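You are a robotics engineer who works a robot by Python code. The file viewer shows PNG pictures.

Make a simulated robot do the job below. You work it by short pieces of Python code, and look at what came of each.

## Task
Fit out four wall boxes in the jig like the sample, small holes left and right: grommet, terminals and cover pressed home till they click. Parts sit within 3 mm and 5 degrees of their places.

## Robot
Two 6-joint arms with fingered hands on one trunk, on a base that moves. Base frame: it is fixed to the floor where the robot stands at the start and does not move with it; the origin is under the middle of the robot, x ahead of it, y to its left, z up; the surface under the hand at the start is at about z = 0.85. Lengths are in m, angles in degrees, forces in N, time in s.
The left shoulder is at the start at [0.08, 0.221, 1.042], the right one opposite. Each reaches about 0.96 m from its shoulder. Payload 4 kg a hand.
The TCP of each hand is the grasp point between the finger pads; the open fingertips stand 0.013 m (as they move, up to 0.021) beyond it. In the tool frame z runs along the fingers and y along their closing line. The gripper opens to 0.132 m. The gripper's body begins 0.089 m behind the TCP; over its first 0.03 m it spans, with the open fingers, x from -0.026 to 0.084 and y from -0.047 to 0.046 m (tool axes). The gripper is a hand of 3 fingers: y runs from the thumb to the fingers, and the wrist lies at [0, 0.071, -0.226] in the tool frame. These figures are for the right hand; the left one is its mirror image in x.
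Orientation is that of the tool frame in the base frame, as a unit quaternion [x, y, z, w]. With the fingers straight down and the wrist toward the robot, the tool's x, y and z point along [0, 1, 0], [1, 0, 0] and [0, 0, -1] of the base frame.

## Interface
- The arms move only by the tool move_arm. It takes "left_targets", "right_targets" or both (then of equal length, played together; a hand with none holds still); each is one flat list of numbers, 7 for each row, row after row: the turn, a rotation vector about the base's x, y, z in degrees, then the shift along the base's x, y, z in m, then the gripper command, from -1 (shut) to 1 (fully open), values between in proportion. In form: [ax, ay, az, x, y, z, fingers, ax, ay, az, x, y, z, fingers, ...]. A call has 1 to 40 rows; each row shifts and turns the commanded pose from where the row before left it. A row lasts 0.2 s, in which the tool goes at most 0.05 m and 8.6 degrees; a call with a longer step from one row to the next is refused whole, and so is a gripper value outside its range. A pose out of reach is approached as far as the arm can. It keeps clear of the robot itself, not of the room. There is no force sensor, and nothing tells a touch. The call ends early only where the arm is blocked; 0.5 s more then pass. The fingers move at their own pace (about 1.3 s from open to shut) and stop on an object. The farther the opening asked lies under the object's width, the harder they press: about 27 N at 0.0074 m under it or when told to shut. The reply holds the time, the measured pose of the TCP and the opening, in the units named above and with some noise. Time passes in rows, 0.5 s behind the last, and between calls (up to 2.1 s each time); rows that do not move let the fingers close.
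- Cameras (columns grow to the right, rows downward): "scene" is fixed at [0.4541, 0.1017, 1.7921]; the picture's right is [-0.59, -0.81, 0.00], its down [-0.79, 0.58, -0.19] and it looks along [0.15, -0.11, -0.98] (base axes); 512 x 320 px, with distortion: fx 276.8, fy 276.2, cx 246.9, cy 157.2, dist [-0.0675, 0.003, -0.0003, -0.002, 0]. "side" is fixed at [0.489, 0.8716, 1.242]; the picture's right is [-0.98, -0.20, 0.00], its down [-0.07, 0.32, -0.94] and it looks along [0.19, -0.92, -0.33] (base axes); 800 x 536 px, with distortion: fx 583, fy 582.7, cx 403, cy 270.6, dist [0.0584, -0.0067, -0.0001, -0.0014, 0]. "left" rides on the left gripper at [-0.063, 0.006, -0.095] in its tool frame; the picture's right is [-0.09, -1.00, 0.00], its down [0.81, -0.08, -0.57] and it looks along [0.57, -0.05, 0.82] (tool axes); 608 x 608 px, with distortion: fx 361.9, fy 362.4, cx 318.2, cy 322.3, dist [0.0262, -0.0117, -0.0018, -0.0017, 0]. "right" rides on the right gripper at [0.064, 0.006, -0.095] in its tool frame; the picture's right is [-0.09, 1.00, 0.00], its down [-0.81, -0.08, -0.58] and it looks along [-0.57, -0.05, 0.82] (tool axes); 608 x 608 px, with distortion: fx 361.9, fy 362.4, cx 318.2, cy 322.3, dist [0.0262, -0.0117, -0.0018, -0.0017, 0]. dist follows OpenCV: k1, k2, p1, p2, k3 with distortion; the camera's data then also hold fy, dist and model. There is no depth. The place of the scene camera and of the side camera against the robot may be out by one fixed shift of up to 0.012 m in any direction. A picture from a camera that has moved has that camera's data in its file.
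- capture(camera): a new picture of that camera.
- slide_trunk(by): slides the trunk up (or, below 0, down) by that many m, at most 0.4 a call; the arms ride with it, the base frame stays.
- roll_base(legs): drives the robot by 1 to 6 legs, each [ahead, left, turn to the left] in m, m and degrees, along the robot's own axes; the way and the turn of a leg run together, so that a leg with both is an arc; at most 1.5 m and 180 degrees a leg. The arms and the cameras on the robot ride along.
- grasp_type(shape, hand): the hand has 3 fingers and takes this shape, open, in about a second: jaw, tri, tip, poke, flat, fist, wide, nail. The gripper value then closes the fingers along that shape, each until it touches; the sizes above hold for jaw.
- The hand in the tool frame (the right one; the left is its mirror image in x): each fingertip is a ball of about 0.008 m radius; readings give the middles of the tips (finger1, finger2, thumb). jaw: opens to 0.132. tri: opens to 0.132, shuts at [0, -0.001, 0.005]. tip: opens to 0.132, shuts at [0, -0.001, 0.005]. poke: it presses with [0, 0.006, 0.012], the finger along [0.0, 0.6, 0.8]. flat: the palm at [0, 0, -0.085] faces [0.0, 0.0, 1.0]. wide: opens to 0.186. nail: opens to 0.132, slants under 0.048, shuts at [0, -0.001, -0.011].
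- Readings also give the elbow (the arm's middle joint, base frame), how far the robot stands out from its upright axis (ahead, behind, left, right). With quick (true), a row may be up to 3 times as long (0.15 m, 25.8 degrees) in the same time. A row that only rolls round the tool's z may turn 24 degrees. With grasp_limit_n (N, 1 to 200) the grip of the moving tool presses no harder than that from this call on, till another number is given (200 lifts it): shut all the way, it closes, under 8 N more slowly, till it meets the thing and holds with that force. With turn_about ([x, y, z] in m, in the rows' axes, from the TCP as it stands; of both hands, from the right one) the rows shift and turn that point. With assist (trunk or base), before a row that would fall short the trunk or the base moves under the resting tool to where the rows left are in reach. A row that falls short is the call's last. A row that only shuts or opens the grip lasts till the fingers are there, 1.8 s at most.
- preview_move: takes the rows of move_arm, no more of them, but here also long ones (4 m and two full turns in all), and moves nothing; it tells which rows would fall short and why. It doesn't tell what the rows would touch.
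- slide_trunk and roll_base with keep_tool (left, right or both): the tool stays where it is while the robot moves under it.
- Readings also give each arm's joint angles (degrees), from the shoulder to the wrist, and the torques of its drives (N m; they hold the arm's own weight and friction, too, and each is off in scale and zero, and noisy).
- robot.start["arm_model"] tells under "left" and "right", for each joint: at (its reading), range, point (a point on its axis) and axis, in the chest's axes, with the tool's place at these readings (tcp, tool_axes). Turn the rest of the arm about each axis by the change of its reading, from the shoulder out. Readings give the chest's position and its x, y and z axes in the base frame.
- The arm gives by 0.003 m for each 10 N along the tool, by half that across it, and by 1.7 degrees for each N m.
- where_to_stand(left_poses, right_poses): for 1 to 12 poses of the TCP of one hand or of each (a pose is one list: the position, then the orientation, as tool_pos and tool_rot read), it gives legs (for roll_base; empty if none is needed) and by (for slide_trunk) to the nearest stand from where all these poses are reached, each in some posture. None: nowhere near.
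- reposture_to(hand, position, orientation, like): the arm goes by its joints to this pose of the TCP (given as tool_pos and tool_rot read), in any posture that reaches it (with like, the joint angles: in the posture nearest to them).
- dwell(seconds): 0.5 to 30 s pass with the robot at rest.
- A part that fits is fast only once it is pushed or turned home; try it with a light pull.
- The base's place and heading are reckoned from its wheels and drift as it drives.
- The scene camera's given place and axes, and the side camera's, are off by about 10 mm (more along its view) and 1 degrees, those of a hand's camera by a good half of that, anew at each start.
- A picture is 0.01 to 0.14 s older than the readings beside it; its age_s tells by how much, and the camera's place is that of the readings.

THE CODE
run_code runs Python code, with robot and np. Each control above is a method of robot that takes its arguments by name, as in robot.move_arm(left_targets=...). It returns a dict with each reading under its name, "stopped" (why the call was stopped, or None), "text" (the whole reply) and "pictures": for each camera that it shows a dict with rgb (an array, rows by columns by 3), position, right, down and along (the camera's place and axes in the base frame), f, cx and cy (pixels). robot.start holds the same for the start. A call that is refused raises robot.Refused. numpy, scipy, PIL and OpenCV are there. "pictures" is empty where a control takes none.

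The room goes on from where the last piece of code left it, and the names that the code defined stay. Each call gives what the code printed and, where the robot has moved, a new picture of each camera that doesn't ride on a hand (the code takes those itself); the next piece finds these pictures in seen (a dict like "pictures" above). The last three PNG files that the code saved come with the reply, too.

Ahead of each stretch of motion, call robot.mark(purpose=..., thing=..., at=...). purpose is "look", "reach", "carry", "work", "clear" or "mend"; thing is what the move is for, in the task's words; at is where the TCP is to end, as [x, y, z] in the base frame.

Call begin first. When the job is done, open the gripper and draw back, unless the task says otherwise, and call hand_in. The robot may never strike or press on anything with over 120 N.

Request:
begin()

```text
The code runs in /workdir/runs/start0.
clock: 0.0
left_tool_pos: [0.5731, 0.4008, 0.497]
left_tool_rot: [0.685, 0.686, 0.224, 0.103]
left_opening: 0.1321
left_shape: jaw
left_fingertips: [[-0.0117, 0.0738, 0.005], [0.0124, 0.0739, 0.0051], [-0.0001, -0.0754, 0.0043]]
left_joint angles: [17.2, 14.8, 0.0, 88.1, -13.2, -112.4, -17.9]
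left_joint torques: [0.8, 13.04, -0.85, 6.68, -0.19, 0.01, 0.09]
left_elbow: [0.2064, 0.2576, 0.6887]
right_tool_pos: [0.2539, -0.2251, 1.0916]
right_tool_rot: [0.707, 0.707, 0.0, -0.001]
right_opening: 0.1319
right_shape: jaw
right_fingertips: [[0.0114, 0.0743, 0.0048], [-0.012, 0.0738, 0.0049], [-0.0003, -0.0747, 0.0038]]
right_joint angles: [1.1, 77.9, 0.0, 131.1, 0.8, 111.1, -0.6]
right_joint torques: [-0.14, 14.68, -0.82, -3.67, 0.08, -0.39, 0.05]
right_elbow: [0.4555, -0.2308, 1.0025]
trunk travel left (down, up): [-0.294, 0.546]
robot x, y, heading: [0.0028, 0.0017, 0.1]
stands out: [0.654, 0.29, 0.424, 0.294]
chest position: [0.0031, 0.0004, 1.0415]
chest axes: [[1.0, 0.0, -0.0028], [0.0, 1.0, -0.0003], [0.0028, 0.0003, 1.0]]
at 0 s; pictures: scene, side
```

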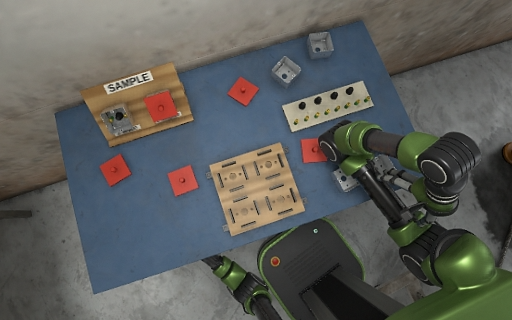

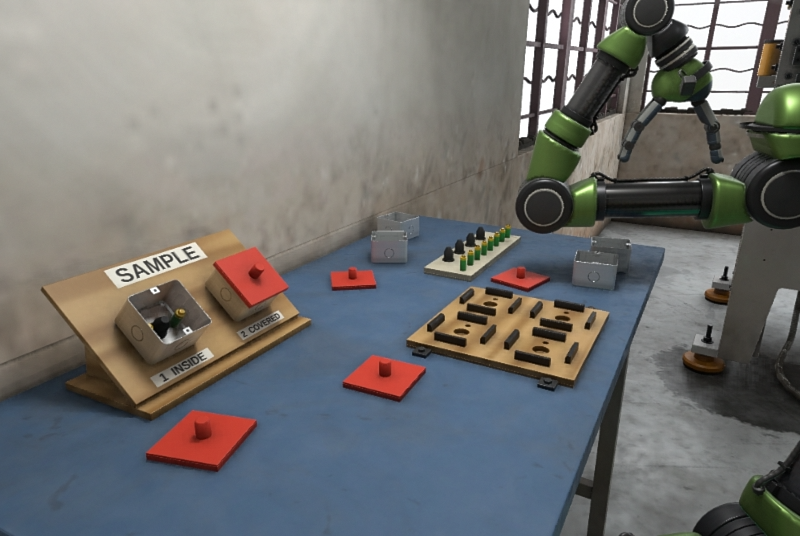

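```python
import cv2, json
from PIL import Image
print(robot.start.keys())
for k,v in robot.start.items():
    if k not in('pictures','text'): print(k,v)
for k,p in robot.start['pictures'].items():
    print(k,{a:b for a,b in p.items() if a!='rgb'})
def save(name,img,s=1,box=None):
    im=Image.fromarray(np.asarray(img).astype(np.uint8))
    if box: im=im.crop(box)
    if s!=1: im=im.resize((int(im.width*s),int(im.height*s)),Image.BICUBIC)
    im.save(name)
P=robot.start['pictures']
save('a.png',P['scene']['rgb'],3)
save('b.png',P['side']['rgb'],4,(30,200,340,440))
save('c.png',P['side']['rgb'],4,(340,190,680,420))
```

```text
dict_keys(['stopped', 'text', 'clock', 'left_tool_pos', 'left_tool_rot', 'left_opening', 'left_shape', 'left_fingertips', 'left_joint angles', 'left_joint torques', 'left_elbow', 'right_tool_pos', 'right_tool_rot', 'right_opening', 'right_shape', 'right_fingertips', 'right_joint angles', 'right_joint torques', 'right_elbow', 'trunk travel left (down, up)', 'robot x, y, heading', 'stands out', 'chest position', 'chest axes', 'pictures', 'arm_model'])
stopped None
clock 0.0
left_tool_pos [0.5731, 0.4008, 0.497]
left_tool_rot [0.685, 0.686, 0.224, 0.103]
left_opening 0.1321
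left_shape jaw
left_fingertips [[-0.0117, 0.0738, 0.005], [0.0124, 0.0739, 0.0051], [-0.0001, -0.0754, 0.0043]]
left_joint angles [17.2, 14.8, 0.0, 88.1, -13.2, -112.4, -17.9]
left_joint torques [0.8, 13.04, -0.85, 6.68, -0.19, 0.01, 0.09]
left_elbow [0.2064, 0.2576, 0.6887]
right_tool_pos [0.2539, -0.2251, 1.0916]
right_tool_rot [0.707, 0.707, 0.0, -0.001]
right_opening 0.1319
right_shape jaw
right_fingertips [[0.0114, 0.0743, 0.0048], [-0.012, 0.0738, 0.0049], [-0.0003, -0.0747, 0.0038]]
right_joint angles [1.1, 77.9, 0.0, 131.1, 0.8, 111.1, -0.6]
right_joint torques [-0.14, 14.68, -0.82, -3.67, 0.08, -0.39, 0.05]
right_elbow [0.4555, -0.2308, 1.0025]
trunk travel left (down, up) [-0.294, 0.546]
robot x, y, heading [0.0028, 0.0017, 0.1]
stands out [0.654, 0.29, 0.424, 0.294]
chest position [0.0031, 0.0004, 1.0415]
chest axes [[1.0, 0.0, -0.0028], [0.0, 1.0, -0.0003], [0.0028, 0.0003, 1.0]]
arm_model {'left': {'at': [17.17, 14.8, 0.0, 88.07, -13.22, -112.45, -17.85], 'range': [[-107.0, 107.0], [-66.0, 124.0], [0.0, 0.0], [2.0, 147.0], [-164.0, 164.0], [-115.0, 115.0], [-172.0, 172.0]], 'point': [[0.0768, 0.2205, 0.104], [0.0771, 0.2205, 0.0004], [0.1049, 0.229, -0.1083], [0.2047, 0.2597, -0.3521], [0.3147, 0.2937, -0.3644], [0.5312, 0.3607, -0.312], [0.5155, 0.3713, -0.3793]], 'axis': [[-0.0028, -0.0003, 1.0], [0.2953, -0.9554, 0.0005], [0.0, 0.0, 0.0], [0.2953, -0.9554, 0.0005], [-0.9308, -0.2878, -0.2254], [0.3368, -0.915, -0.2224], [0.2239, -0.1516, 0.9628]], 'slides': [False, False, False, False, False, False, False], 'tcp': [0.5708, 0.4006, -0.5416], 'tool_axes': [[-0.0402, 0.9856, 0.1645], [0.8899, -0.0396, 0.4545], [0.4544, 0.1647, -0.8754]]}, 'right': {'at': [1.11, 77.93, 0.0, 131.06, 0.77, 111.11, -0.58], 'range': [[-107.0, 107.0], [-66.0, 124.0], [0.0, 0.0], [2.0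, 147.0], [-164.0, 164.0], [-115.0, 115.0], [-172.0, 172.0]], 'point': [[0.0768, -0.2212, 0.1039], [0.0771, -0.2212, 0.0003], [0.1872, -0.2233, -0.0229], [0.4518, -0.2284, -0.04], [0.4317, -0.228, 0.074], [0.3184, -0.2259, 0.2772], [0.2737, -0.2259, 0.2234]], 'axis': [[0.0028, 0.0003, -1.0], [-0.0193, -0.9998, -0.0004], [0.0, 0.0, 0.0], [-0.0193, -0.9998, -0.0004], [-0.4869, 0.0091, 0.8734], [-0.0076, -1.0, 0.0062], [-0.6394, 0.0001, -0.7689]], 'slides': [False, False, False, False, False, False, False], 'tcp': [0.2487, -0.2259, 0.0513], 'tool_axes': [[-0.0002, 1.0, 0.0003], [1.0, 0.0002, 0.0044], [0.0044, 0.0003, -1.0]]}}
scene {'position': array([0.4541, 0.1017, 1.7921]), 'right': array([-0.5914, -0.8064,  0.    ]), 'down': array([-0.7923,  0.581 , -0.1863]), 'along': array([ 0.1502, -0.1102, -0.9825]), 'f': 276.8, 'cx': 246.9, 'cy': 157.2, 'fy': 276.2, 'dist': array([-0.0675,  0.003 , -0.0003, -0.002 ,  0.    ]), 'model': 'radial', 'age_s': 0.046}
right {'position': array([ 0.2593, -0.164 ,  1.1856]), 'right': array([ 9.957e-01, -9.240e-02, -2.000e-04]), 'down': array([-0.0754, -0.8133,  0.5769]), 'along': array([-0.0535, -0.5745, -0.8167]), 'f': 361.9, 'cx': 318.2, 'cy': 322.3, 'fy': 362.4, 'dist': array([ 0.0262, -0.0117, -0.0018, -0.0017,  0.    ]), 'model': 'radial', 'age_s': 0.044}
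left {'position': array([0.5386, 0.3208, 0.5709]), 'right': array([-0.8845, -0.0528, -0.4636]), 'down': array([-0.359 ,  0.7116,  0.604 ]), 'along': array([ 0.298 ,  0.7007, -0.6483]), 'f': 361.9, 'cx': 318.2, 'cy': 322.3, 'fy': 362.4, 'dist': array([ 0.0262, -0.0117, -0.0018, -0.0017,  0.    ]), 'model': 'radial', 'age_s': 0.05}
side {'position': array([0.489 , 0.8716, 1.242 ]), 'right': array([-0.9795, -0.2013,  0.    ]), 'down': array([-0.0667,  0.3246, -0.9435]), 'along': array([ 0.19  , -0.9242, -0.3314]), 'f': 583.0, 'cx': 403.0, 'cy': 270.6, 'fy': 582.7, 'dist': array([ 0.0584, -0.0067, -0.0001, -0.0014,  0.    ]), 'model': 'radial', 'age_s': 0.037}
at 0 s; pictures: a.png, b.png, c.png
```

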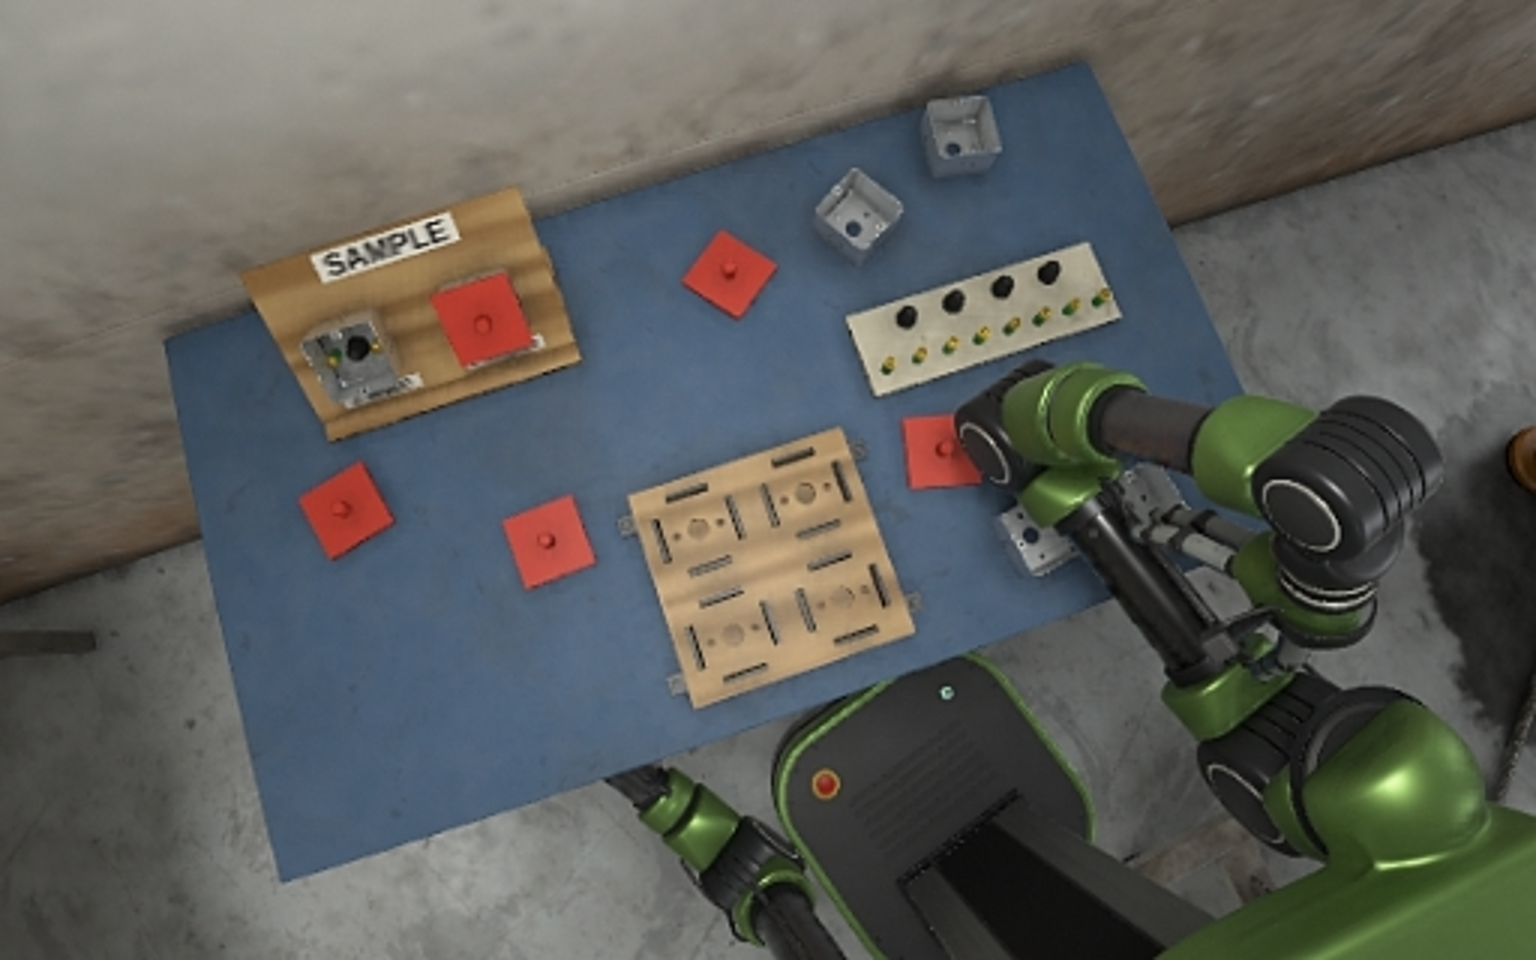

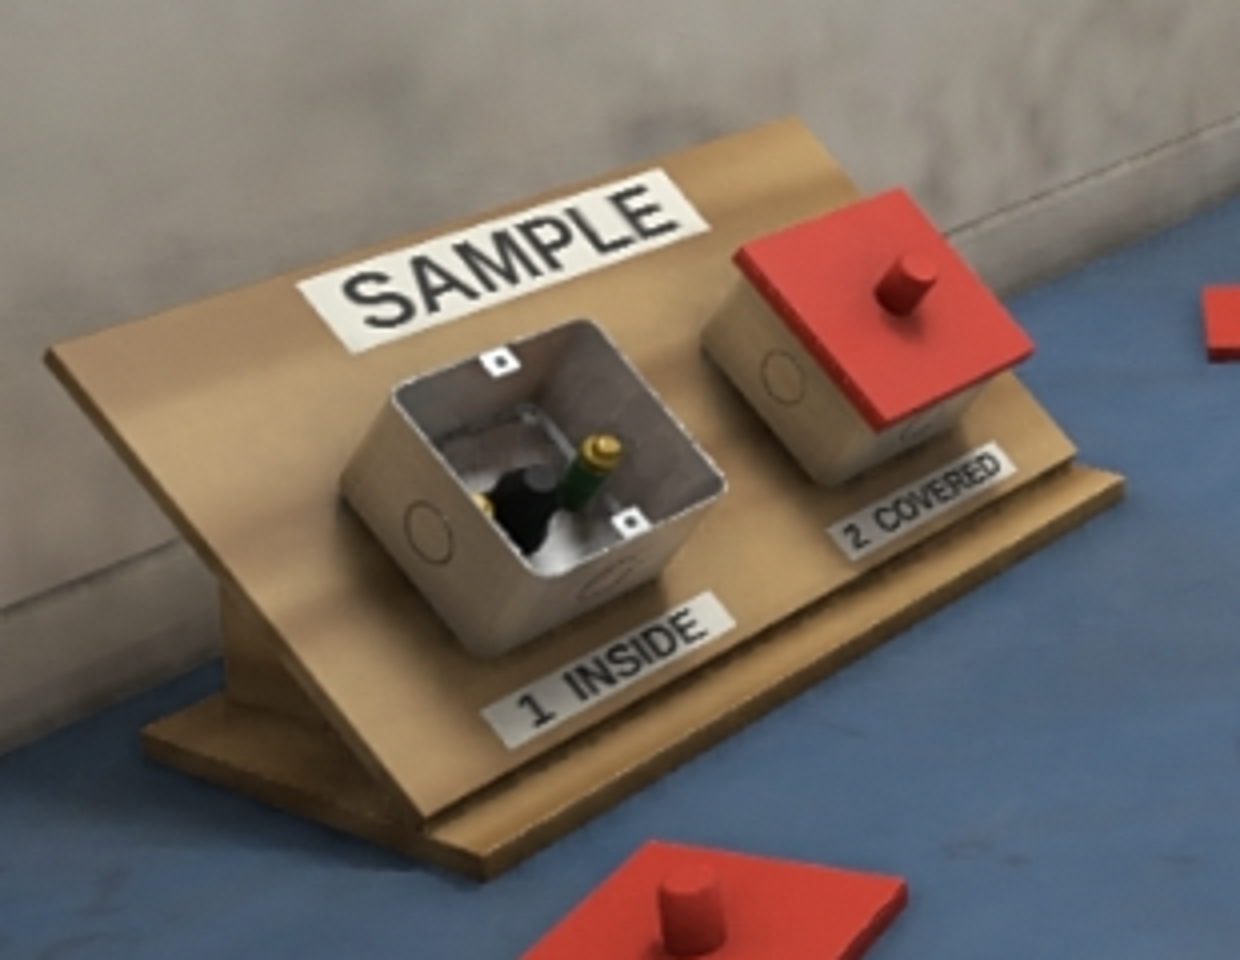

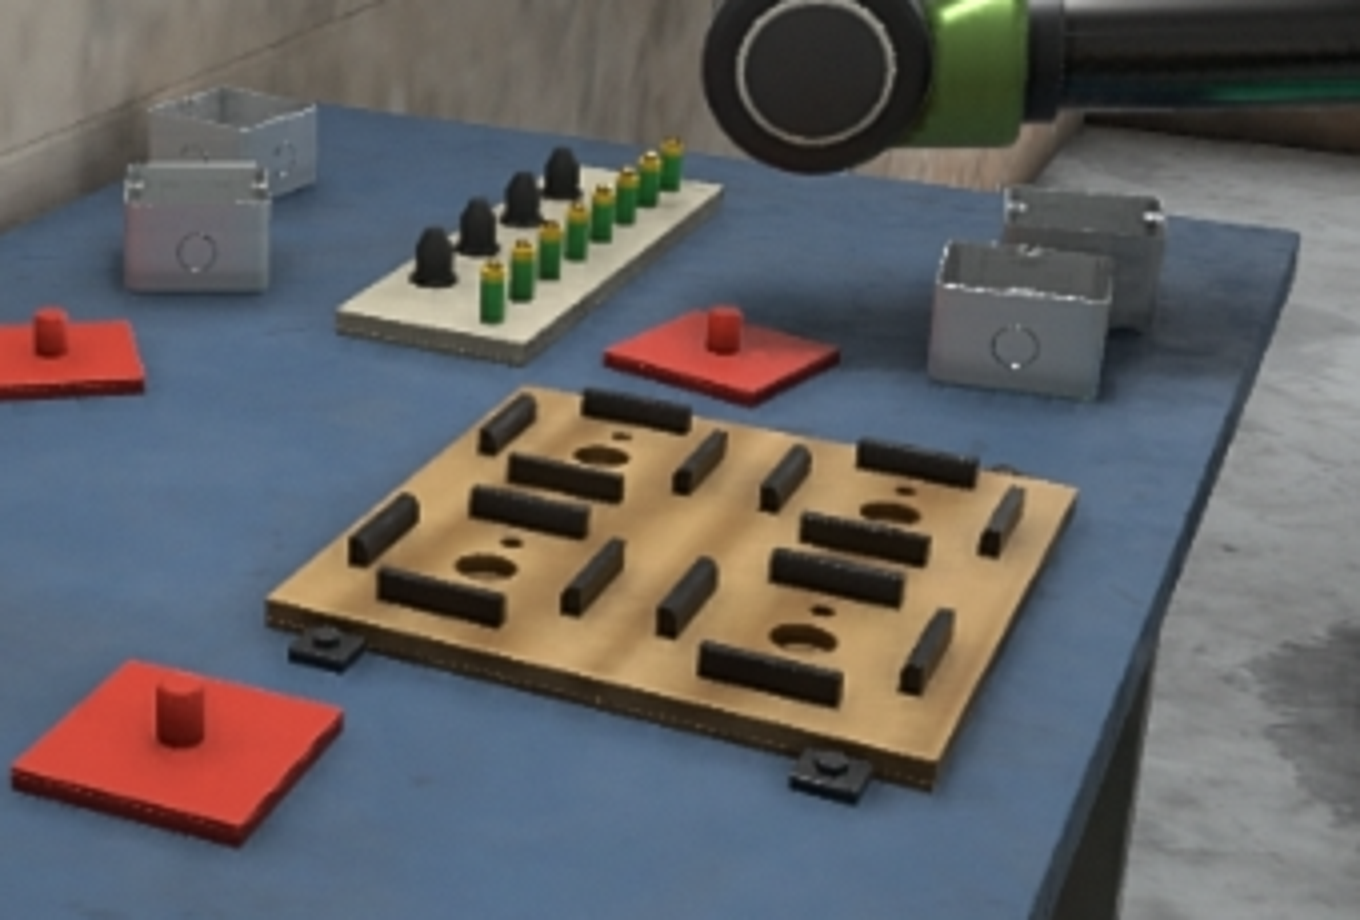

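```python
from scipy.spatial.transform import Rotation as Rot
np.set_printoptions(precision=4,suppress=True,linewidth=160)
def camK(c): return np.array([[c['f'],0,c['cx']],[0,c.get('fy',c['f']),c['cy']],[0,0,1.]])
def camR(c): return np.array([c['right'],c['down'],c['along']],float)
def ray(c,uv):
    uv=np.asarray(uv,float).reshape(-1,1,2)
    n=cv2.undistortPoints(uv,camK(c),np.asarray(c['dist'],float)).reshape(-1,2)
    d=np.c_[n,np.ones(len(n))]@camR(c)
    return d/np.linalg.norm(d,axis=1,keepdims=True)
def onz(c,uv,z):
    d=ray(c,uv);p=np.asarray(c['position'])
    t=(z-p[2])/d[:,2]
    return p+d*t[:,None]
def proj(c,X):
    X=np.asarray(X,float).reshape(-1,3)
    Y=(X-np.asarray(c['position']))@camR(c).T
    x=Y[:,0]/Y[:,2];y=Y[:,1]/Y[:,2];k1,k2,p1,p2,k3=c['dist'];r2=x*x+y*y
    f=1+k1*r2+k2*r2*r2
    xd=x*f+2*p1*x*y+p2*(r2+2*x*x);yd=y*f+p1*(r2+2*y*y)+2*p2*x*y
    return np.c_[c['f']*xd+c['cx'],c['fy']*yd+c['cy']]
def tri(cs,uvs):
    A=np.zeros((3,3));b=np.zeros(3)
    for c,uv in zip(cs,uvs):
        d=ray(c,uv)[0];M=np.eye(3)-np.outer(d,d);A+=M;b+=M@np.asarray(c['position'])
    X=np.linalg.solve(A,b)
    return X,[float(np.linalg.norm(proj(c,X)[0]-uv)) for c,uv in zip(cs,uvs)]
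S=P['scene'];D=P['side']
s3=lambda u,v:((u+.5)/3-.5,(v+.5)/3-.5)
c4=lambda u,v:((u+.5)/4-.5+340,(v+.5)/4-.5+190)
for n,a,b in [('jig FL',(629,495),(267,600)),('jig NL',(695,708),(935,765)),('jig NR',(914,631),(1078,490)),('jig FR',(840,427),(523,388)),
 ('knob',(546,540),(180,690)),('knob2',(729,269),(50,314)),('knob3',(945,448),(724,312)),('tray NL',(877,396),(524,345)),('tray FL',(846,318),(337,310)),('tray NR',(1121,317),(722,185))]:
    print(n,*tri([S,D],[s3(*a),c4(*b)]))
for n,a in [('table',(282,882)),('t2',(165,342)),('t3',(1085,62)),('t4',(1100,600))]:
    print(n,onz(S,s3(*a),0.85))
save('a.png',P['right']['rgb'],1.5);save('b.png',P['left']['rgb'],1.5)
```

```text
jig FL [0.6448 0.1153 0.8651] [1.6103554521116525, 3.752083443743069]
jig NL [0.4129 0.1924 0.867 ] [0.9229655710524661, 2.511804605425905]
jig NR [ 0.3388 -0.0503  0.8642] [0.20509560113568587, 0.477191639174659]
jig FR [ 0.5705 -0.1258  0.8625] [0.5433658756263599, 1.0663412051043415]
knob [0.6536 0.2175 0.8814] [1.8256145896604938, 4.67107690750713]
knob2 [ 0.7967 -0.1334  0.8803] [0.7441239742663542, 1.3885248042580085]
knob3 [ 0.4809 -0.2031  0.8788] [0.09923223856684552, 0.15073017540587746]
tray NL [ 0.575  -0.1833  0.8625] [0.397901339870782, 0.7568831729631593]
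tray FL [ 0.6714 -0.2125  0.8639] [0.5749385349698933, 1.0459644812743447]
tray NR [ 0.4827 -0.4847  0.8624] [0.7887924387030497, 1.2016681334159947]
table [[0.5265 0.6702 0.85  ]]
t2 [[1.1497 0.471  0.85  ]]
t3 [[ 0.7752 -0.6966  0.85  ]]
t4 [[ 0.2368 -0.2461  0.85  ]]
at 0 s; pictures: a.png, b.png
```

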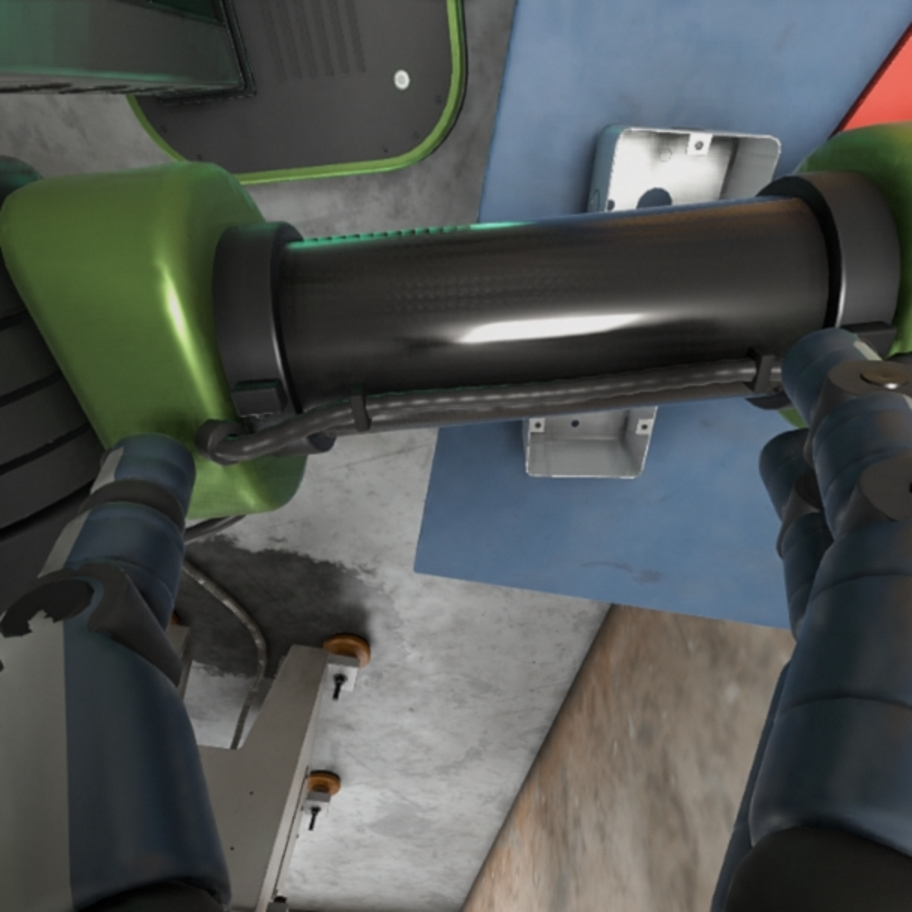

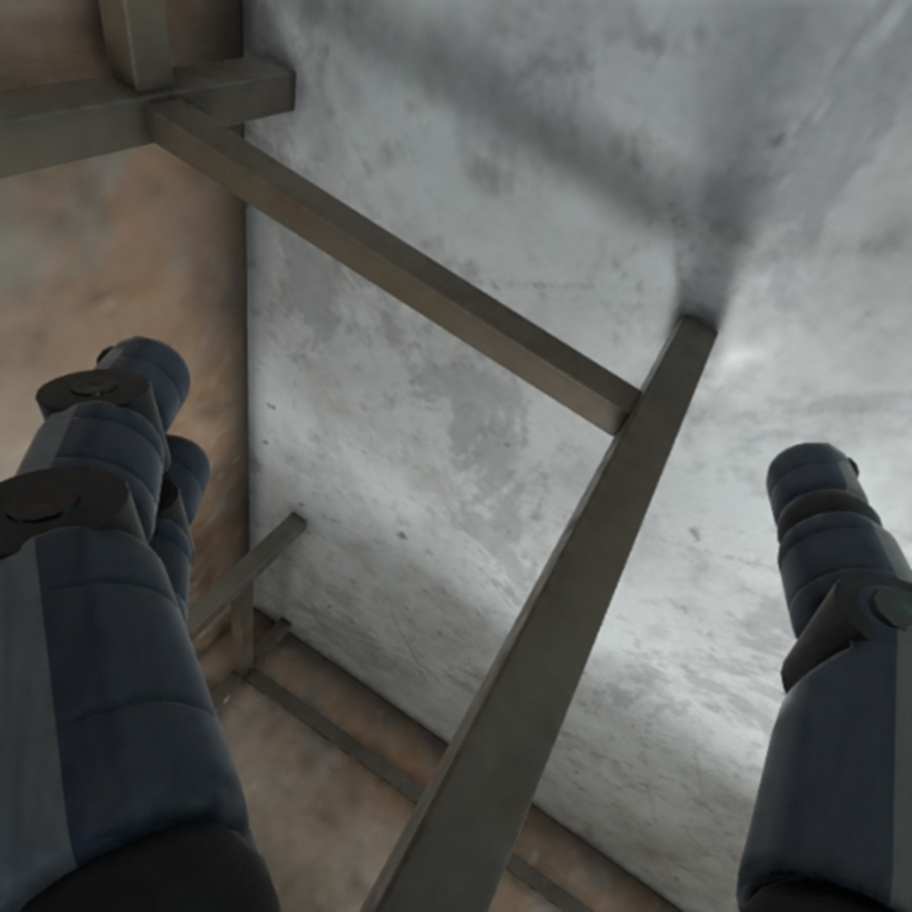

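```python
from scipy.optimize import least_squares
AM=robot.start['arm_model']
IDX=[0,1,3,4,5,6]
def fk(h,q,chest=np.array([0.0031,0.0004,1.0415])):
    m=AM[h];R=np.eye(3);t=np.zeros(3);pts=[]
    for i in range(7):
        p=np.array(m['point'][i]);a=np.array(m['axis'][i]);pts.append(R@p+t+chest)
        if i==2: continue
        Ri=Rot.from_rotvec(a/np.linalg.norm(a)*np.radians(q[i]-m['at'][i])).as_matrix()
        t=t+R@(p-Ri@p);R=R@Ri
    return R@np.array(m['tcp'])+t+chest, R@np.array(m['tool_axes']).T, np.array(pts)
for h in('left','right'):
    p,R,pts=fk(h,robot.start[h+'_joint angles']);print(h,p,Rot.from_matrix(R).as_quat(),pts[3],pts[5])
def Rdown(thumb_deg):
    a=np.radians(thumb_deg);y=-np.array([np.cos(a),np.sin(a),0]);z=np.array([0,0,-1.]);return np.array([np.cross(y,z),y,z]).T
def ik(h,p,R,q0,zc,cxy=(0.0031,0.0004)):
    m=AM[h];lo=np.array([m['range'][i][0] for i in IDX]);hi=np.array([m['range'][i][1] for i in IDX])
    ch=np.array([cxy[0],cxy[1],zc])
    def full(x):
        q=np.zeros(7);q[IDX]=x;return q
    def f(x):
        pp,RR,_=fk(h,full(x),ch);return np.r_[(pp-p),0.2*Rot.from_matrix(RR@R.T).as_rotvec()]
    r=least_squares(f,np.clip(np.array(q0,float)[IDX],lo+1e-3,hi-1e-3),bounds=(lo,hi),x_scale=50,max_nfev=60)
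    q=full(r.x);return q,np.linalg.norm(r.fun),fk(h,q,ch)[2]
def iks(h,p,R,zc,cxy=(0.0031,0.0004)):
    out=[]
    for j5,j6,j7 in[(40,-80,100),(-40,-80,-100),(40,-80,-100),(-40,-80,100),(140,80,60),(-140,80,-60),(140,80,-60),(-140,80,60)]:
        q,e,pts=ik(h,p,R,[0,30,0,70,j5,j6,j7],zc,cxy)
        if e<1e-3 and not any(np.abs(q-o[0]).max()<2 for o in out): out.append((q,pts))
    return out
for n,a,z in [('box1',(858,205),.895),('box2',(962,122),.895),('box3',(1040,540),.895),('box4',(1150,495),.895),('cov',(342,508),.88),('g1',(905,316),.88),('g4',(1049,271),.88),('t1',(888,365),.88),('t8',(1101,298),.88),
   ('nFL',(697,530),.864),('nFR',(805,493),.864),('nNL',(733,634),.864),('nNR',(843,597),.864)]:
    print(n,onz(S,s3(*a),z))
for th in(-107,-62,-17,28,73,118,163):
    print('thumb',th)
    for n,p in[('NL',(0.45,0.11,0.89)),('FR',(0.535,-0.045,0.89)),('t1',(0.58,-0.21,0.88)),('t8',(0.51,-0.46,0.88))]:
        print('  ',n,[(np.round(q[IDX]).astype(int).tolist(),round(pts[3][2],2)) for q,pts in iks('right',np.array(p),Rdown(th),1.33)])
```

```text
left [0.5741 0.4012 0.5001] [0.6847 0.6846 0.2264 0.1064] [0.2078 0.2602 0.6894] [0.5342 0.3613 0.7297]
right [ 0.2517 -0.2255  1.0926] [0.7067 0.7075 0.0016 0.0015] [ 0.4549 -0.2279  1.0013] [ 0.3214 -0.2255  1.3185]
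box1 [[ 0.77   -0.3009  0.895 ]]
box2 [[ 0.7837 -0.4738  0.895 ]]
box3 [[ 0.3373 -0.2179  0.895 ]]
box4 [[ 0.3012 -0.3513  0.895 ]]
cov [[0.8263 0.3856 0.88  ]]
g1 [[ 0.631  -0.2645  0.88  ]]
g4 [[ 0.5743 -0.4407  0.88  ]]
t1 [[ 0.5958 -0.2111  0.88  ]]
t8 [[ 0.5115 -0.4696  0.88  ]]
nFL [[0.5726 0.077  0.864 ]]
nFR [[ 0.5345 -0.0463  0.864 ]]
nNL [[0.4556 0.1123 0.864 ]]
nNR [[ 0.4159 -0.0098  0.864 ]]
thumb -107
   NL []
   FR []
   t1 []
   t8 [([21, 19, 97, -42, -107, -110], np.float64(0.99)), ([21, 19, 97, 138, 107, 70], np.float64(0.99))]
thumb -62
   NL []
   FR [([-29, 20, 98, -44, -112, -108], np.float64(0.99)), ([-29, 20, 98, 136, 112, 72], np.float64(0.99))]
   t1 [([-9, 18, 99, -38, -99, -121], np.float64(0.98)), ([-9, 18, 99, 142, 99, 59], np.float64(0.98))]
   t8 [([24, 12, 107, -23, -86, -147], np.float64(0.97)), ([24, 12, 107, 157, 86, 33], np.float64(0.97))]
thumb -17
   NL [([-49, 17, 102, -36, -98, -126], np.float64(0.98)), ([-49, 17, 102, 144, 98, 54], np.float64(0.98))]
   FR [([-27, 13, 108, -26, -90, -143], np.float64(0.97)), ([-27, 13, 108, 154, 90, 37], np.float64(0.97))]
   t1 [([-4, 12, 107, -14, -81, -161], np.float64(0.97))]
   t8 [([31, 11, 109, 9, -81, 168], np.float64(0.97))]
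thumb 28
   NL [([-44, 12, 109, -10, -82, -166], np.float64(0.97))]
   FR []
   t1 [([3, 13, 106, 19, -84, 153], np.float64(0.97)), ([3, 13, 106, -161, 84, -27], np.float64(0.97))]
   t8 [([37, 15, 102, 36, -97, 126], np.float64(0.98)), ([37, 15, 102, -144, 97, -54], np.float64(0.98))]
thumb 73
   NL [([-37, 13, 107, 22, -87, 150], np.float64(0.97)), ([-37, 13, 107, -158, 87, -30], np.float64(0.97))]
   FR [([-14, 15, 105, 34, -96, 132], np.float64(0.98)), ([-14, 15, 105, -146, 96, -48], np.float64(0.98))]
   t1 [([7, 19, 97, 41, -104, 115], np.float64(0.99)), ([7, 19, 97, -139, 104, -65], np.float64(0.99))]
   t8 []
thumb 118
   NL [([-34, 20, 98, 42, -107, 113], np.float64(0.99)), ([-34, 20, 98, -138, 107, -67], np.float64(0.99))]
   FR []
   t1 []
   t8 []
thumb 163
   NL []
   FR []
   t1 []
   t8 []
at 0 s; pictures: none, as the robot has not moved
```

```python
r=robot.capture(camera='scene');print(r.keys(), r['text'][:600])
def cap(name,n=4):
    rs=[robot.capture(camera=name) for i in range(n)]
    cs=[r['pictures'][name] for r in rs]
    c=dict(cs[-1]);c['rgb']=np.mean([x['rgb'].astype(np.float32) for x in cs],0)
    c['spread']=np.std([x['position'] for x in cs],0)
    c['position']=np.mean([x['position'] for x in cs],0)
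    M=np.mean([camR(x) for x in cs],0);U,_,Vt=np.linalg.svd(M);M=U@Vt
    c['right'],c['down'],c['along']=M
    c['rs']=[{k:v for k,v in r.items() if k!='pictures'} for r in rs]
    return c
S0=cap('scene',10);D0=cap('side',10)
def crop(img,box,s):
    im=Image.fromarray(np.clip(img,0,255).astype(np.uint8)).crop(box)
    return im.resize((int(im.width*s),int(im.height*s)),Image.LANCZOS)
crop(S0['rgb'],(215,20,385,140),8).save('a.png')
crop(S0['rgb'],(290,120,410,210),10).save('b.png')
crop(S0['rgb'],(80,55,205,155),10).save('c.png')
```

```text
dict_keys(['stopped', 'text', 'taken', 'pictures']) taken
at 0 s; pictures: a.png, b.png, c.png
```

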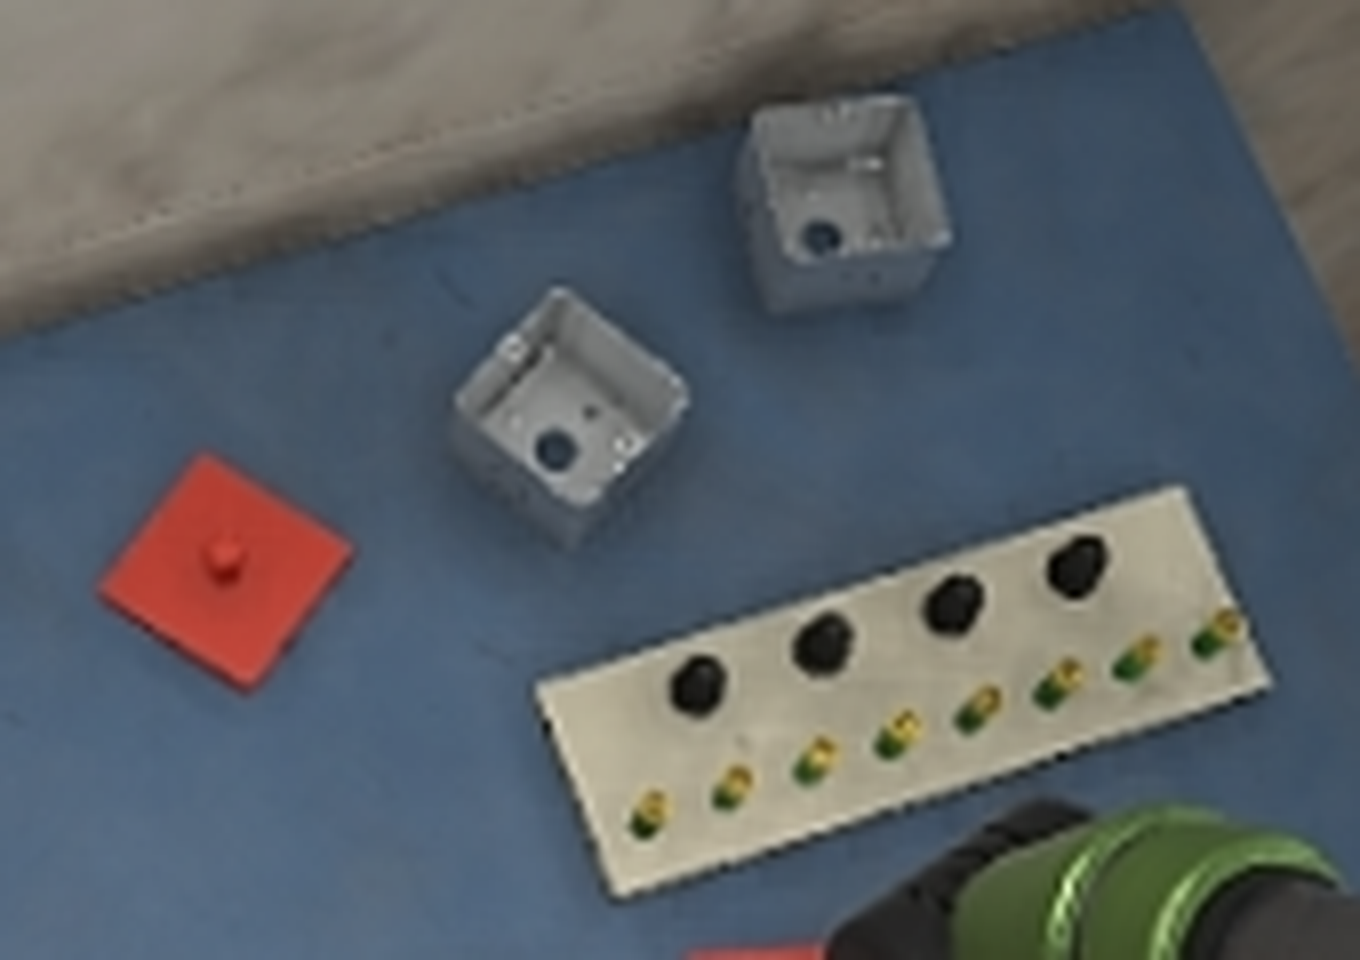

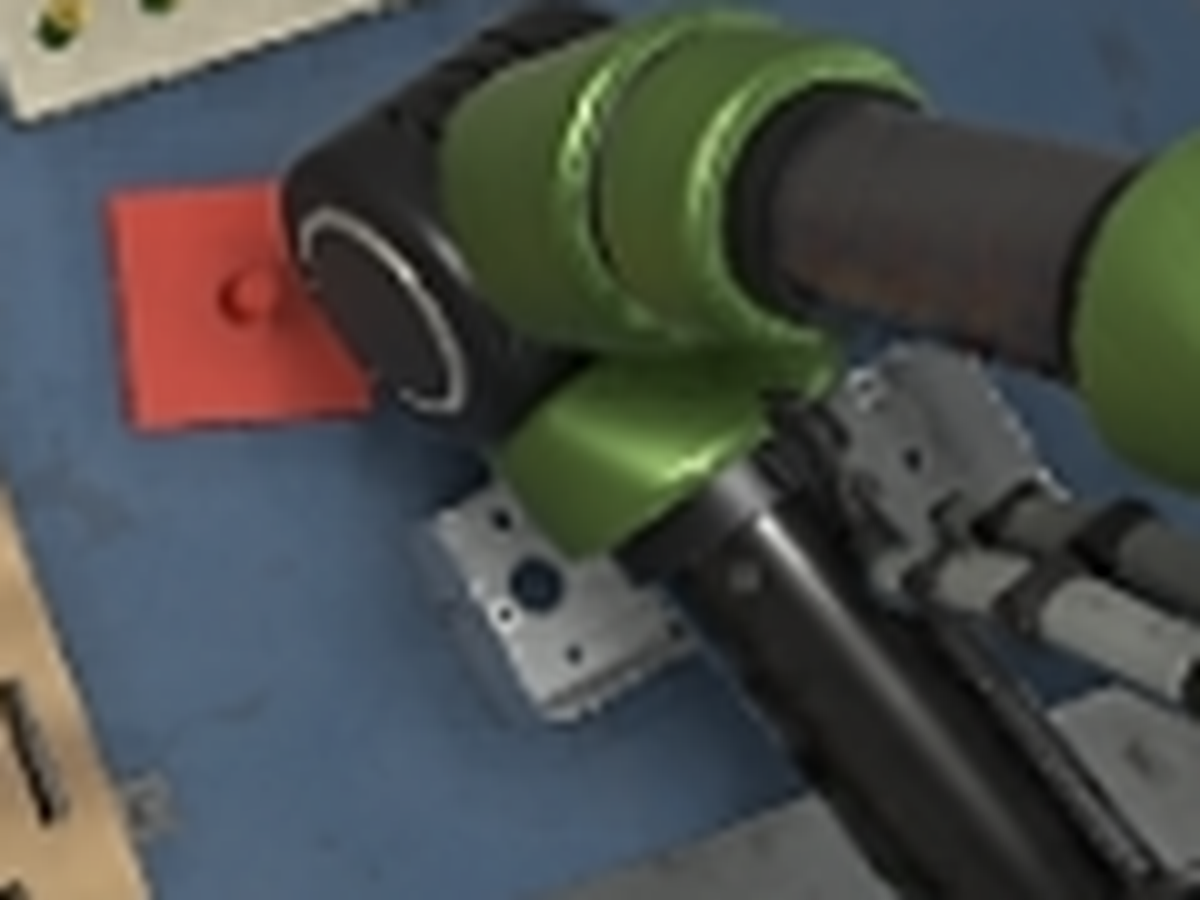

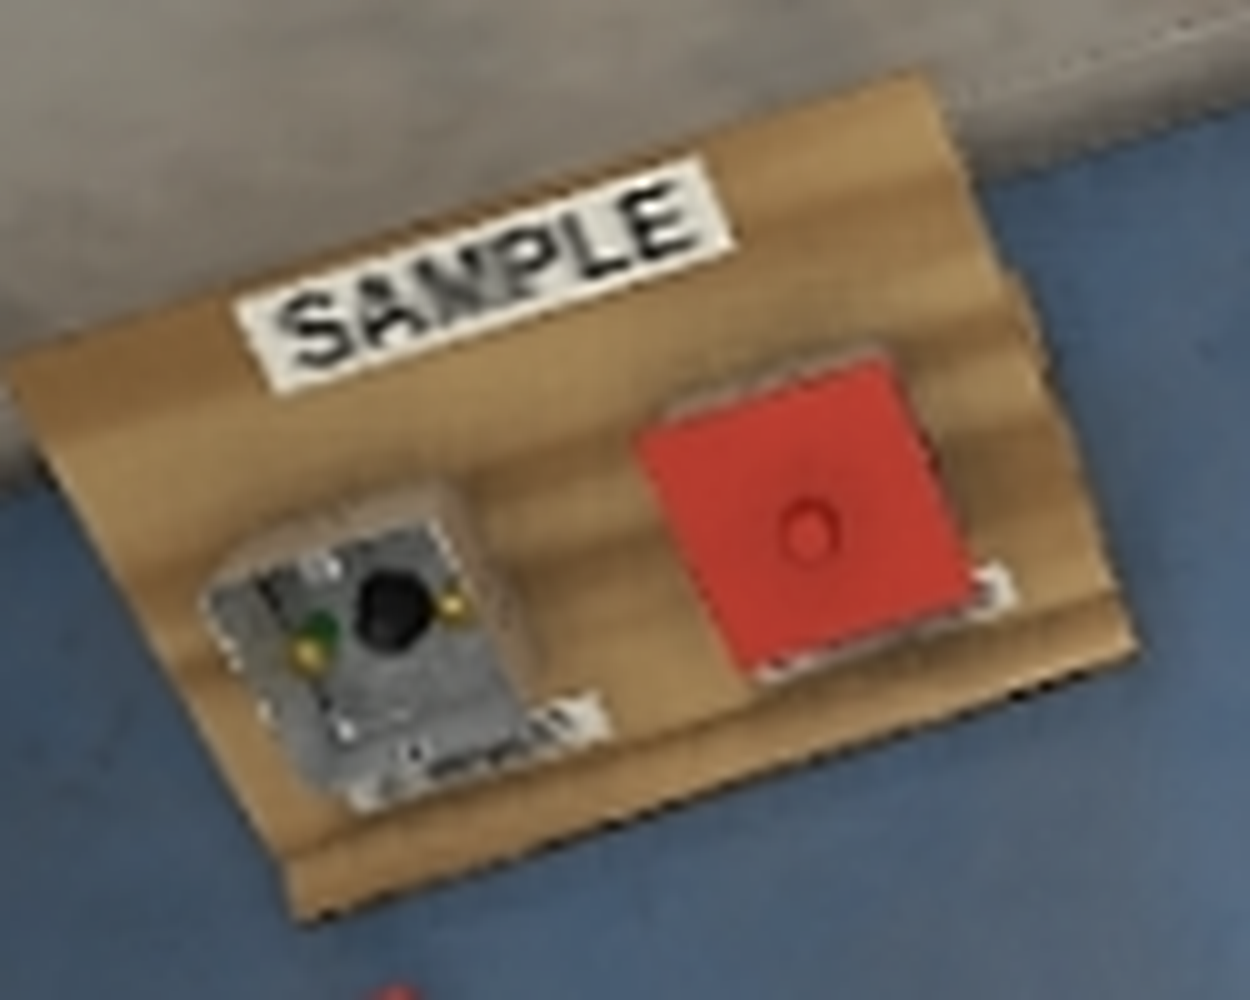

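```python
def uc(pts,box,s): return (np.asarray(pts,float)+.5)/s-.5+np.array(box[:2])
def sq(X):
    c=X.mean(0);e=[X[(i+1)%4]-X[i] for i in range(4)]
    return c,[round(np.linalg.norm(x),4) for x in e],[round(np.degrees(np.arctan2(x[1],x[0])),1) for x in e]
print('b1',sq(onz(S0,uc([(560,283),(694,398),(582,507),(453,402)],(215,20),8),0.897)))
print('b2',sq(onz(S0,uc([(753,105),(917,93),(954,242),(788,260)],(215,20),8),0.897)))
print('cov',sq(onz(S0,uc([(203,451),(355,550),(250,692),(98,590)],(215,20),8),0.858)))
X=onz(S0,uc([(500,520),(535,585),(574,654)],(290,120),10),0.852);print('b3 holes',X,np.degrees(np.arctan2(*(X[0]-X[2])[1::-1])),np.linalg.norm(X[0]-X[2]))
R0=cap('right',4)
X=onz(R0,uc([(612,125),(784,137),(700,143),(525,478),(642,478),(538,425),(642,426)],(0,0),1.5),0.897);print(X)
print('cov3',onz(S0,uc([(108,195),(135,432),(372,412)],(290,120),10),0.858))
print('covL1',sq(onz(S0,uc([(502,521),(572,494),(596,563),(526,590)],(0,0),3),0.858)))
print('covL2',sq(onz(S0,uc([(299,498),(361,461),(396,521),(333,559)],(0,0),3),0.858)))
def feas(h,p,zc,cxy,ths,q0):
    out=[];
    for th in ths:
        q,e,pts=ik(h,np.array(p),Rdown(th),q0,zc,cxy)
        if e<5e-4: out.append(th)
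    return (min(out),max(out)) if out else None
T={'b1':(0.77,-0.30,0.885),'b2':(0.784,-0.474,0.885),'b3':(0.34,-0.22,0.885),'b4':(0.30,-0.35,0.885),'NR':(0.416,-0.01,0.96),'NL':(0.456,0.11,0.96),'FR':(0.535,-0.046,0.96),'FL':(0.573,0.077,.96),'t1':(0.596,-0.211,0.88),'t8':(0.51,-0.47,0.88),'c2':(0.797,-0.133,0.87)}
for cxy in[(0.003,0),(0.05,0)]:
  for zc in(1.28,1.36,1.44):
    print(cxy,zc,{n:feas('right',p,zc,cxy,range(-150,40,5),[0,20,0,90,-30,-90,-130]) for n,p in T.items()})
```

```text
b1 (array([ 0.7649, -0.2985,  0.897 ]), [np.float64(0.0806), np.float64(0.0738), np.float64(0.0746), np.float64(0.0769)], [np.float64(-170.5), np.float64(99.4), np.float64(11.7), np.float64(-76.1)])
b2 (array([ 0.7779, -0.4725,  0.897 ]), [np.float64(0.0773), np.float64(0.078), np.float64(0.0774), np.float64(0.0806)], [np.float64(-120.3), np.float64(152.1), np.float64(61.6), np.float64(-28.1)])
cov (array([ 0.8028, -0.1361,  0.858 ]), [np.float64(0.0846), np.float64(0.0833), np.float64(0.0841), np.float64(0.083)], [np.float64(-161.5), np.float64(108.9), np.float64(18.2), np.float64(-70.8)])
b3 holes [[ 0.3676 -0.2321  0.852 ]
 [ 0.3429 -0.2275  0.852 ]
 [ 0.3164 -0.2232  0.852 ]] -9.821599973989544 0.05195641922241975
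[[ 0.3174 -0.1803  0.897 ]
 [ 0.3939 -0.1922  0.897 ]
 [ 0.357  -0.1908  0.897 ]
 [ 0.2714 -0.3653  0.897 ]
 [ 0.3465 -0.3724  0.897 ]
 [ 0.2808 -0.3272  0.897 ]
 [ 0.3434 -0.3338  0.897 ]]
cov3 [[ 0.5386 -0.1918  0.858 ]
 [ 0.4671 -0.1471  0.858 ]
 [ 0.4238 -0.2179  0.858 ]]
covL1 (array([0.6614, 0.2198, 0.858 ]), [np.float64(0.0849), np.float64(0.0842), np.float64(0.0836), np.float64(0.0839)], [np.float64(-104.6), np.float64(164.6), np.float64(75.2), np.float64(-14.6)])
covL2 (array([0.8303, 0.3885, 0.858 ]), [np.float64(0.0826), np.float64(0.0845), np.float64(0.0829), np.float64(0.0846)], [np.float64(-94.3), np.float64(177.5), np.float64(85.8), np.float64(-2.6)])
(0.003, 0) 1.28 {'b1': (-95, -15), 'b2': (-65, -30), 'b3': (-60, -50), 'b4': (-90, -85), 'NR': (-10, 20), 'NL': (-20, 30), 'FR': (-40, 10), 'FL': (-45, 20), 't1': (-80, -10), 't8': (-110, -40), 'c2': (-60, 0)}
(0.003, 0) 1.36 {'b1': (-75, -15), 'b2': None, 'b3': (-80, -10), 'b4': (-110, -40), 'NR': (-35, 20), 'NL': (-40, 30), 'FR': (-60, 10), 'FL': (-60, 20), 't1': (-95, -10), 't8': (-125, -40), 'c2': (-35, 0)}
(0.003, 0) 1.44 {'b1': (-45, -15), 'b2': None, 'b3': (-95, -5), 'b4': (-125, -40), 'NR': (-55, 25), 'NL': (-55, 30), 'FR': (-75, 10), 'FL': (-80, 20), 't1': (-120, -5), 't8': (-145, -40), 'c2': None}
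(0.05, 0) 1.28 {'b1': (-125, -15), 'b2': (-105, -30), 'b3': None, 'b4': None, 'NR': (0, 20), 'NL': (-10, 30), 'FR': (-30, 10), 'FL': (-35, 20), 't1': (-75, -10), 't8': (-110, -45), 'c2': (-95, 0)}
(0.05, 0) 1.36 {'b1': (-115, -15), 'b2': (-85, -30), 'b3': (-80, -5), 'b4': (-115, -45), 'NR': (-30, 25), 'NL': (-30, 35), 'FR': (-50, 10), 'FL': (-50, 25), 't1': (-90, -10), 't8': (-125, -45), 'c2': (-75, 0)}
(0.05, 0) 1.44 {'b1': (-85, -15), 'b2': (-45, -30), 'b3': (-95, -5), 'b4': (-135, -45), 'NR': (-50, 25), 'NL': (-45, 35), 'FR': (-65, 15), 'FL': (-70, 25), 't1': (-110, -5), 't8': (-140, -40), 'c2': (-40, 0)}
at 0 s; pictures: none, as the robot has not moved
```

```python
def Rt(th,tilt=0,nod=0):
    # thumb heading th; tilt about the closing line (+ swings the fingers toward tool +x); nod about tool x
    return Rdown(th)@Rot.from_euler('y',tilt,degrees=True).as_matrix()@Rot.from_euler('x',nod,degrees=True).as_matrix()
def chk(p,th,tilt,zc,side='A',h='right',cxy=(0.003,0),nod=0):
    q0=[0,20,0,90,-30,-90,-130] if side=='A' else [0,20,0,90,30,-90,130]
    q,e,pts=ik(h,np.array(p),Rt(th,tilt,nod),q0,zc,cxy)
    return ('ok ' if e<5e-4 else 'NO%.3f '%e)+str(np.round(q[IDX]).astype(int).tolist())+' el %.2f'%pts[3][2]
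N={'NR':(0.416,-0.01),'NL':(0.456,0.11),'FR':(0.535,-0.046),'FL':(0.573,0.077)}
for zc in(1.36,1.40):
  for tilt in(-25,):
    print('zc',zc,'tilt',tilt)
    for n,p,th in[('b1',(0.765,-0.30,0.885),-80),('b2',(0.778,-0.473,0.885),-118),('b3',(0.343,-0.227,0.885),-100),('b4',(0.312,-0.33,0.885),-96)]:
        print('  A',n,chk(p,th,tilt,zc),'|',chk(np.array(p)+[0,0,.08],th,tilt,zc))
    for n,p in N.items(): print('  A',n,chk((*p,0.895),-107,tilt,zc),'|',chk((*p,0.965),-107,tilt,zc),'|',chk((*p,0.965),-17,tilt,zc))
    for n,p,th in[('b1',(0.765,-0.30,0.885),100),('b2',(0.778,-0.473,0.885),62),('b3',(0.343,-0.227,0.885),80),('b4',(0.312,-0.33,0.885),84)]:
        print('  B',n,chk(p,th,-tilt,zc,'B'),'|',chk(np.array(p)+[0,0,.08],th,-tilt,zc,'B'))
    for n,p in N.items(): print('  B',n,chk((*p,0.895),73,-tilt,zc,'B'),'|',chk((*p,0.965),73,-tilt,zc,'B'),'|',chk((*p,0.965),163,-tilt,zc,'B'))
```

```text
zc 1.36 tilt -25
  A b1 ok [3, 33, 67, -36, -71, -90] el 1.07 | ok [3, 35, 77, -34, -81, -97] el 1.08
  A b2 ok [13, 55, 26, -47, -76, -55] el 1.18 | ok [13, 52, 46, -45, -88, -68] el 1.16
  A b3 ok [-24, -27, 137, -49, -109, -64] el 1.01 | NO0.011 [-23, -23, 147, -53, -115, -77] el 1.00
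  A b4 ok [11, -37, 142, -38, -79, -88] el 1.04 | NO0.034 [6, -27, 147, -44, -97, -95] el 1.01
  A NR NO0.064 [-47, -5, 116, -46, -115, -43] el 0.98 | NO0.087 [-47, -5, 125, -51, -115, -52] el 0.98 | ok [-30, -8, 136, -15, -85, -128] el 0.98
  A NL NO0.070 [-54, 14, 93, -44, -115, -34] el 1.01 | NO0.095 [-54, 13, 104, -50, -115, -43] el 1.00 | ok [-43, 7, 119, -23, -86, -118] el 0.99
  A FR NO0.027 [-35, 12, 99, -50, -115, -53] el 1.00 | NO0.050 [-34, 12, 109, -54, -115, -62] el 1.00 | ok [-16, 6, 121, -5, -82, -139] el 0.99
  A FL NO0.029 [-43, 29, 72, -46, -115, -40] el 1.05 | NO0.055 [-43, 28, 85, -51, -115, -49] el 1.05 | ok [-30, 18, 105, -15, -79, -127] el 1.01
  B b1 ok [15, 43, 50, 46, -91, 57] el 1.11 | ok [15, 43, 62, 47, -100, 66] el 1.11
  B b2 ok [25, 46, 43, 42, -69, 75] el 1.13 | ok [25, 46, 56, 39, -79, 85] el 1.13
  B b3 ok [21, -33, 140, 44, -91, 77] el 1.02 | NO0.021 [24, -24, 147, 49, -106, 88] el 1.00
  B b4 NO0.008 [51, -26, 136, 49, -115, 56] el 1.01 | NO0.032 [48, -26, 147, 51, -115, 68] el 1.01
  B NR ok [-37, -12, 128, 7, -70, 136] el 0.99 | ok [-37, -7, 136, 6, -83, 137] el 0.98 | NO0.068 [-17, -4, 126, 53, -115, 59] el 0.98
  B NL ok [-48, 4, 110, -1, -69, 146] el 0.99 | ok [-48, 9, 118, -1, -81, 145] el 1.00 | NO0.032 [-28, 14, 106, 54, -115, 67] el 1.01
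  B FR ok [-22, 1, 115, 18, -73, 121] el 0.99 | ok [-22, 5, 122, 18, -85, 125] el 0.99 | NO0.082 [-8, 11, 107, 52, -115, 50] el 1.00
  B FL ok [-34, 14, 98, 9, -67, 132] el 1.01 | ok [-34, 18, 105, 9, -78, 134] el 1.02 | NO0.040 [-20, 28, 86, 52, -115, 55] el 1.05
zc 1.4 tilt -25
  A b1 ok [3, 33, 61, -38, -66, -86] el 1.11 | ok [3, 34, 72, -35, -76, -94] el 1.11
  A b2 NO0.008 [13, 59, 12, -49, -67, -47] el 1.24 | ok [13, 52, 39, -45, -83, -63] el 1.20
  A b3 ok [-24, -28, 131, -47, -104, -58] el 1.05 | ok [-24, -25, 142, -51, -114, -70] el 1.04
  A b4 ok [11, -37, 135, -40, -74, -83] el 1.08 | NO0.004 [11, -34, 147, -38, -86, -92] el 1.07
  A NR NO0.050 [-47, -4, 109, -44, -115, -38] el 1.02 | NO0.074 [-47, -5, 120, -48, -115, -47] el 1.02 | ok [-30, -11, 132, -15, -77, -126] el 1.02
  A NL NO0.054 [-54, 16, 85, -41, -115, -29] el 1.05 | NO0.081 [-54, 13, 98, -47, -115, -38] el 1.04 | ok [-43, 5, 116, -24, -80, -115] el 1.03
  A FR NO0.013 [-35, 12, 92, -47, -115, -48] el 1.04 | NO0.037 [-34, 11, 103, -51, -115, -57] el 1.04 | ok [-16, 3, 117, -5, -75, -138] el 1.03
  A FL NO0.010 [-43, 32, 63, -43, -115, -34] el 1.10 | NO0.041 [-43, 28, 78, -48, -115, -44] el 1.09 | ok [-30, 15, 102, -15, -73, -125] el 1.05
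  B b1 ok [15, 44, 41, 46, -86, 51] el 1.16 | ok [15, 42, 57, 46, -96, 62] el 1.15
  B b2 ok [25, 49, 31, 45, -62, 68] el 1.19 | ok [25, 46, 51, 40, -74, 80] el 1.17
  B b3 ok [21, -34, 134, 44, -86, 72] el 1.07 | ok [21, -31, 146, 44, -97, 83] el 1.06
  B b4 ok [53, -26, 129, 47, -114, 50] el 1.05 | NO0.020 [49, -26, 142, 50, -115, 62] el 1.05
  B NR ok [-37, -14, 123, 7, -63, 135] el 1.03 | ok [-37, -10, 132, 7, -76, 136] el 1.02 | NO0.055 [-17, -4, 121, 50, -115, 54] el 1.02
  B NL ok [-48, 3, 105, -1, -62, 146] el 1.03 | ok [-48, 6, 114, -1, -74, 146] el 1.03 | NO0.020 [-28, 14, 101, 52, -115, 62] el 1.05
  B FR ok [-22, -1, 110, 19, -67, 119] el 1.02 | ok [-22, 3, 118, 18, -78, 123] el 1.03 | NO0.069 [-8, 11, 102, 49, -115, 45] el 1.04
  B FL ok [-34, 13, 93, 10, -61, 131] el 1.04 | ok [-34, 16, 101, 9, -72, 133] el 1.05 | NO0.026 [-20, 28, 80, 49, -115, 50] el 1.09
at 0 s; pictures: none, as the robot has not moved
```

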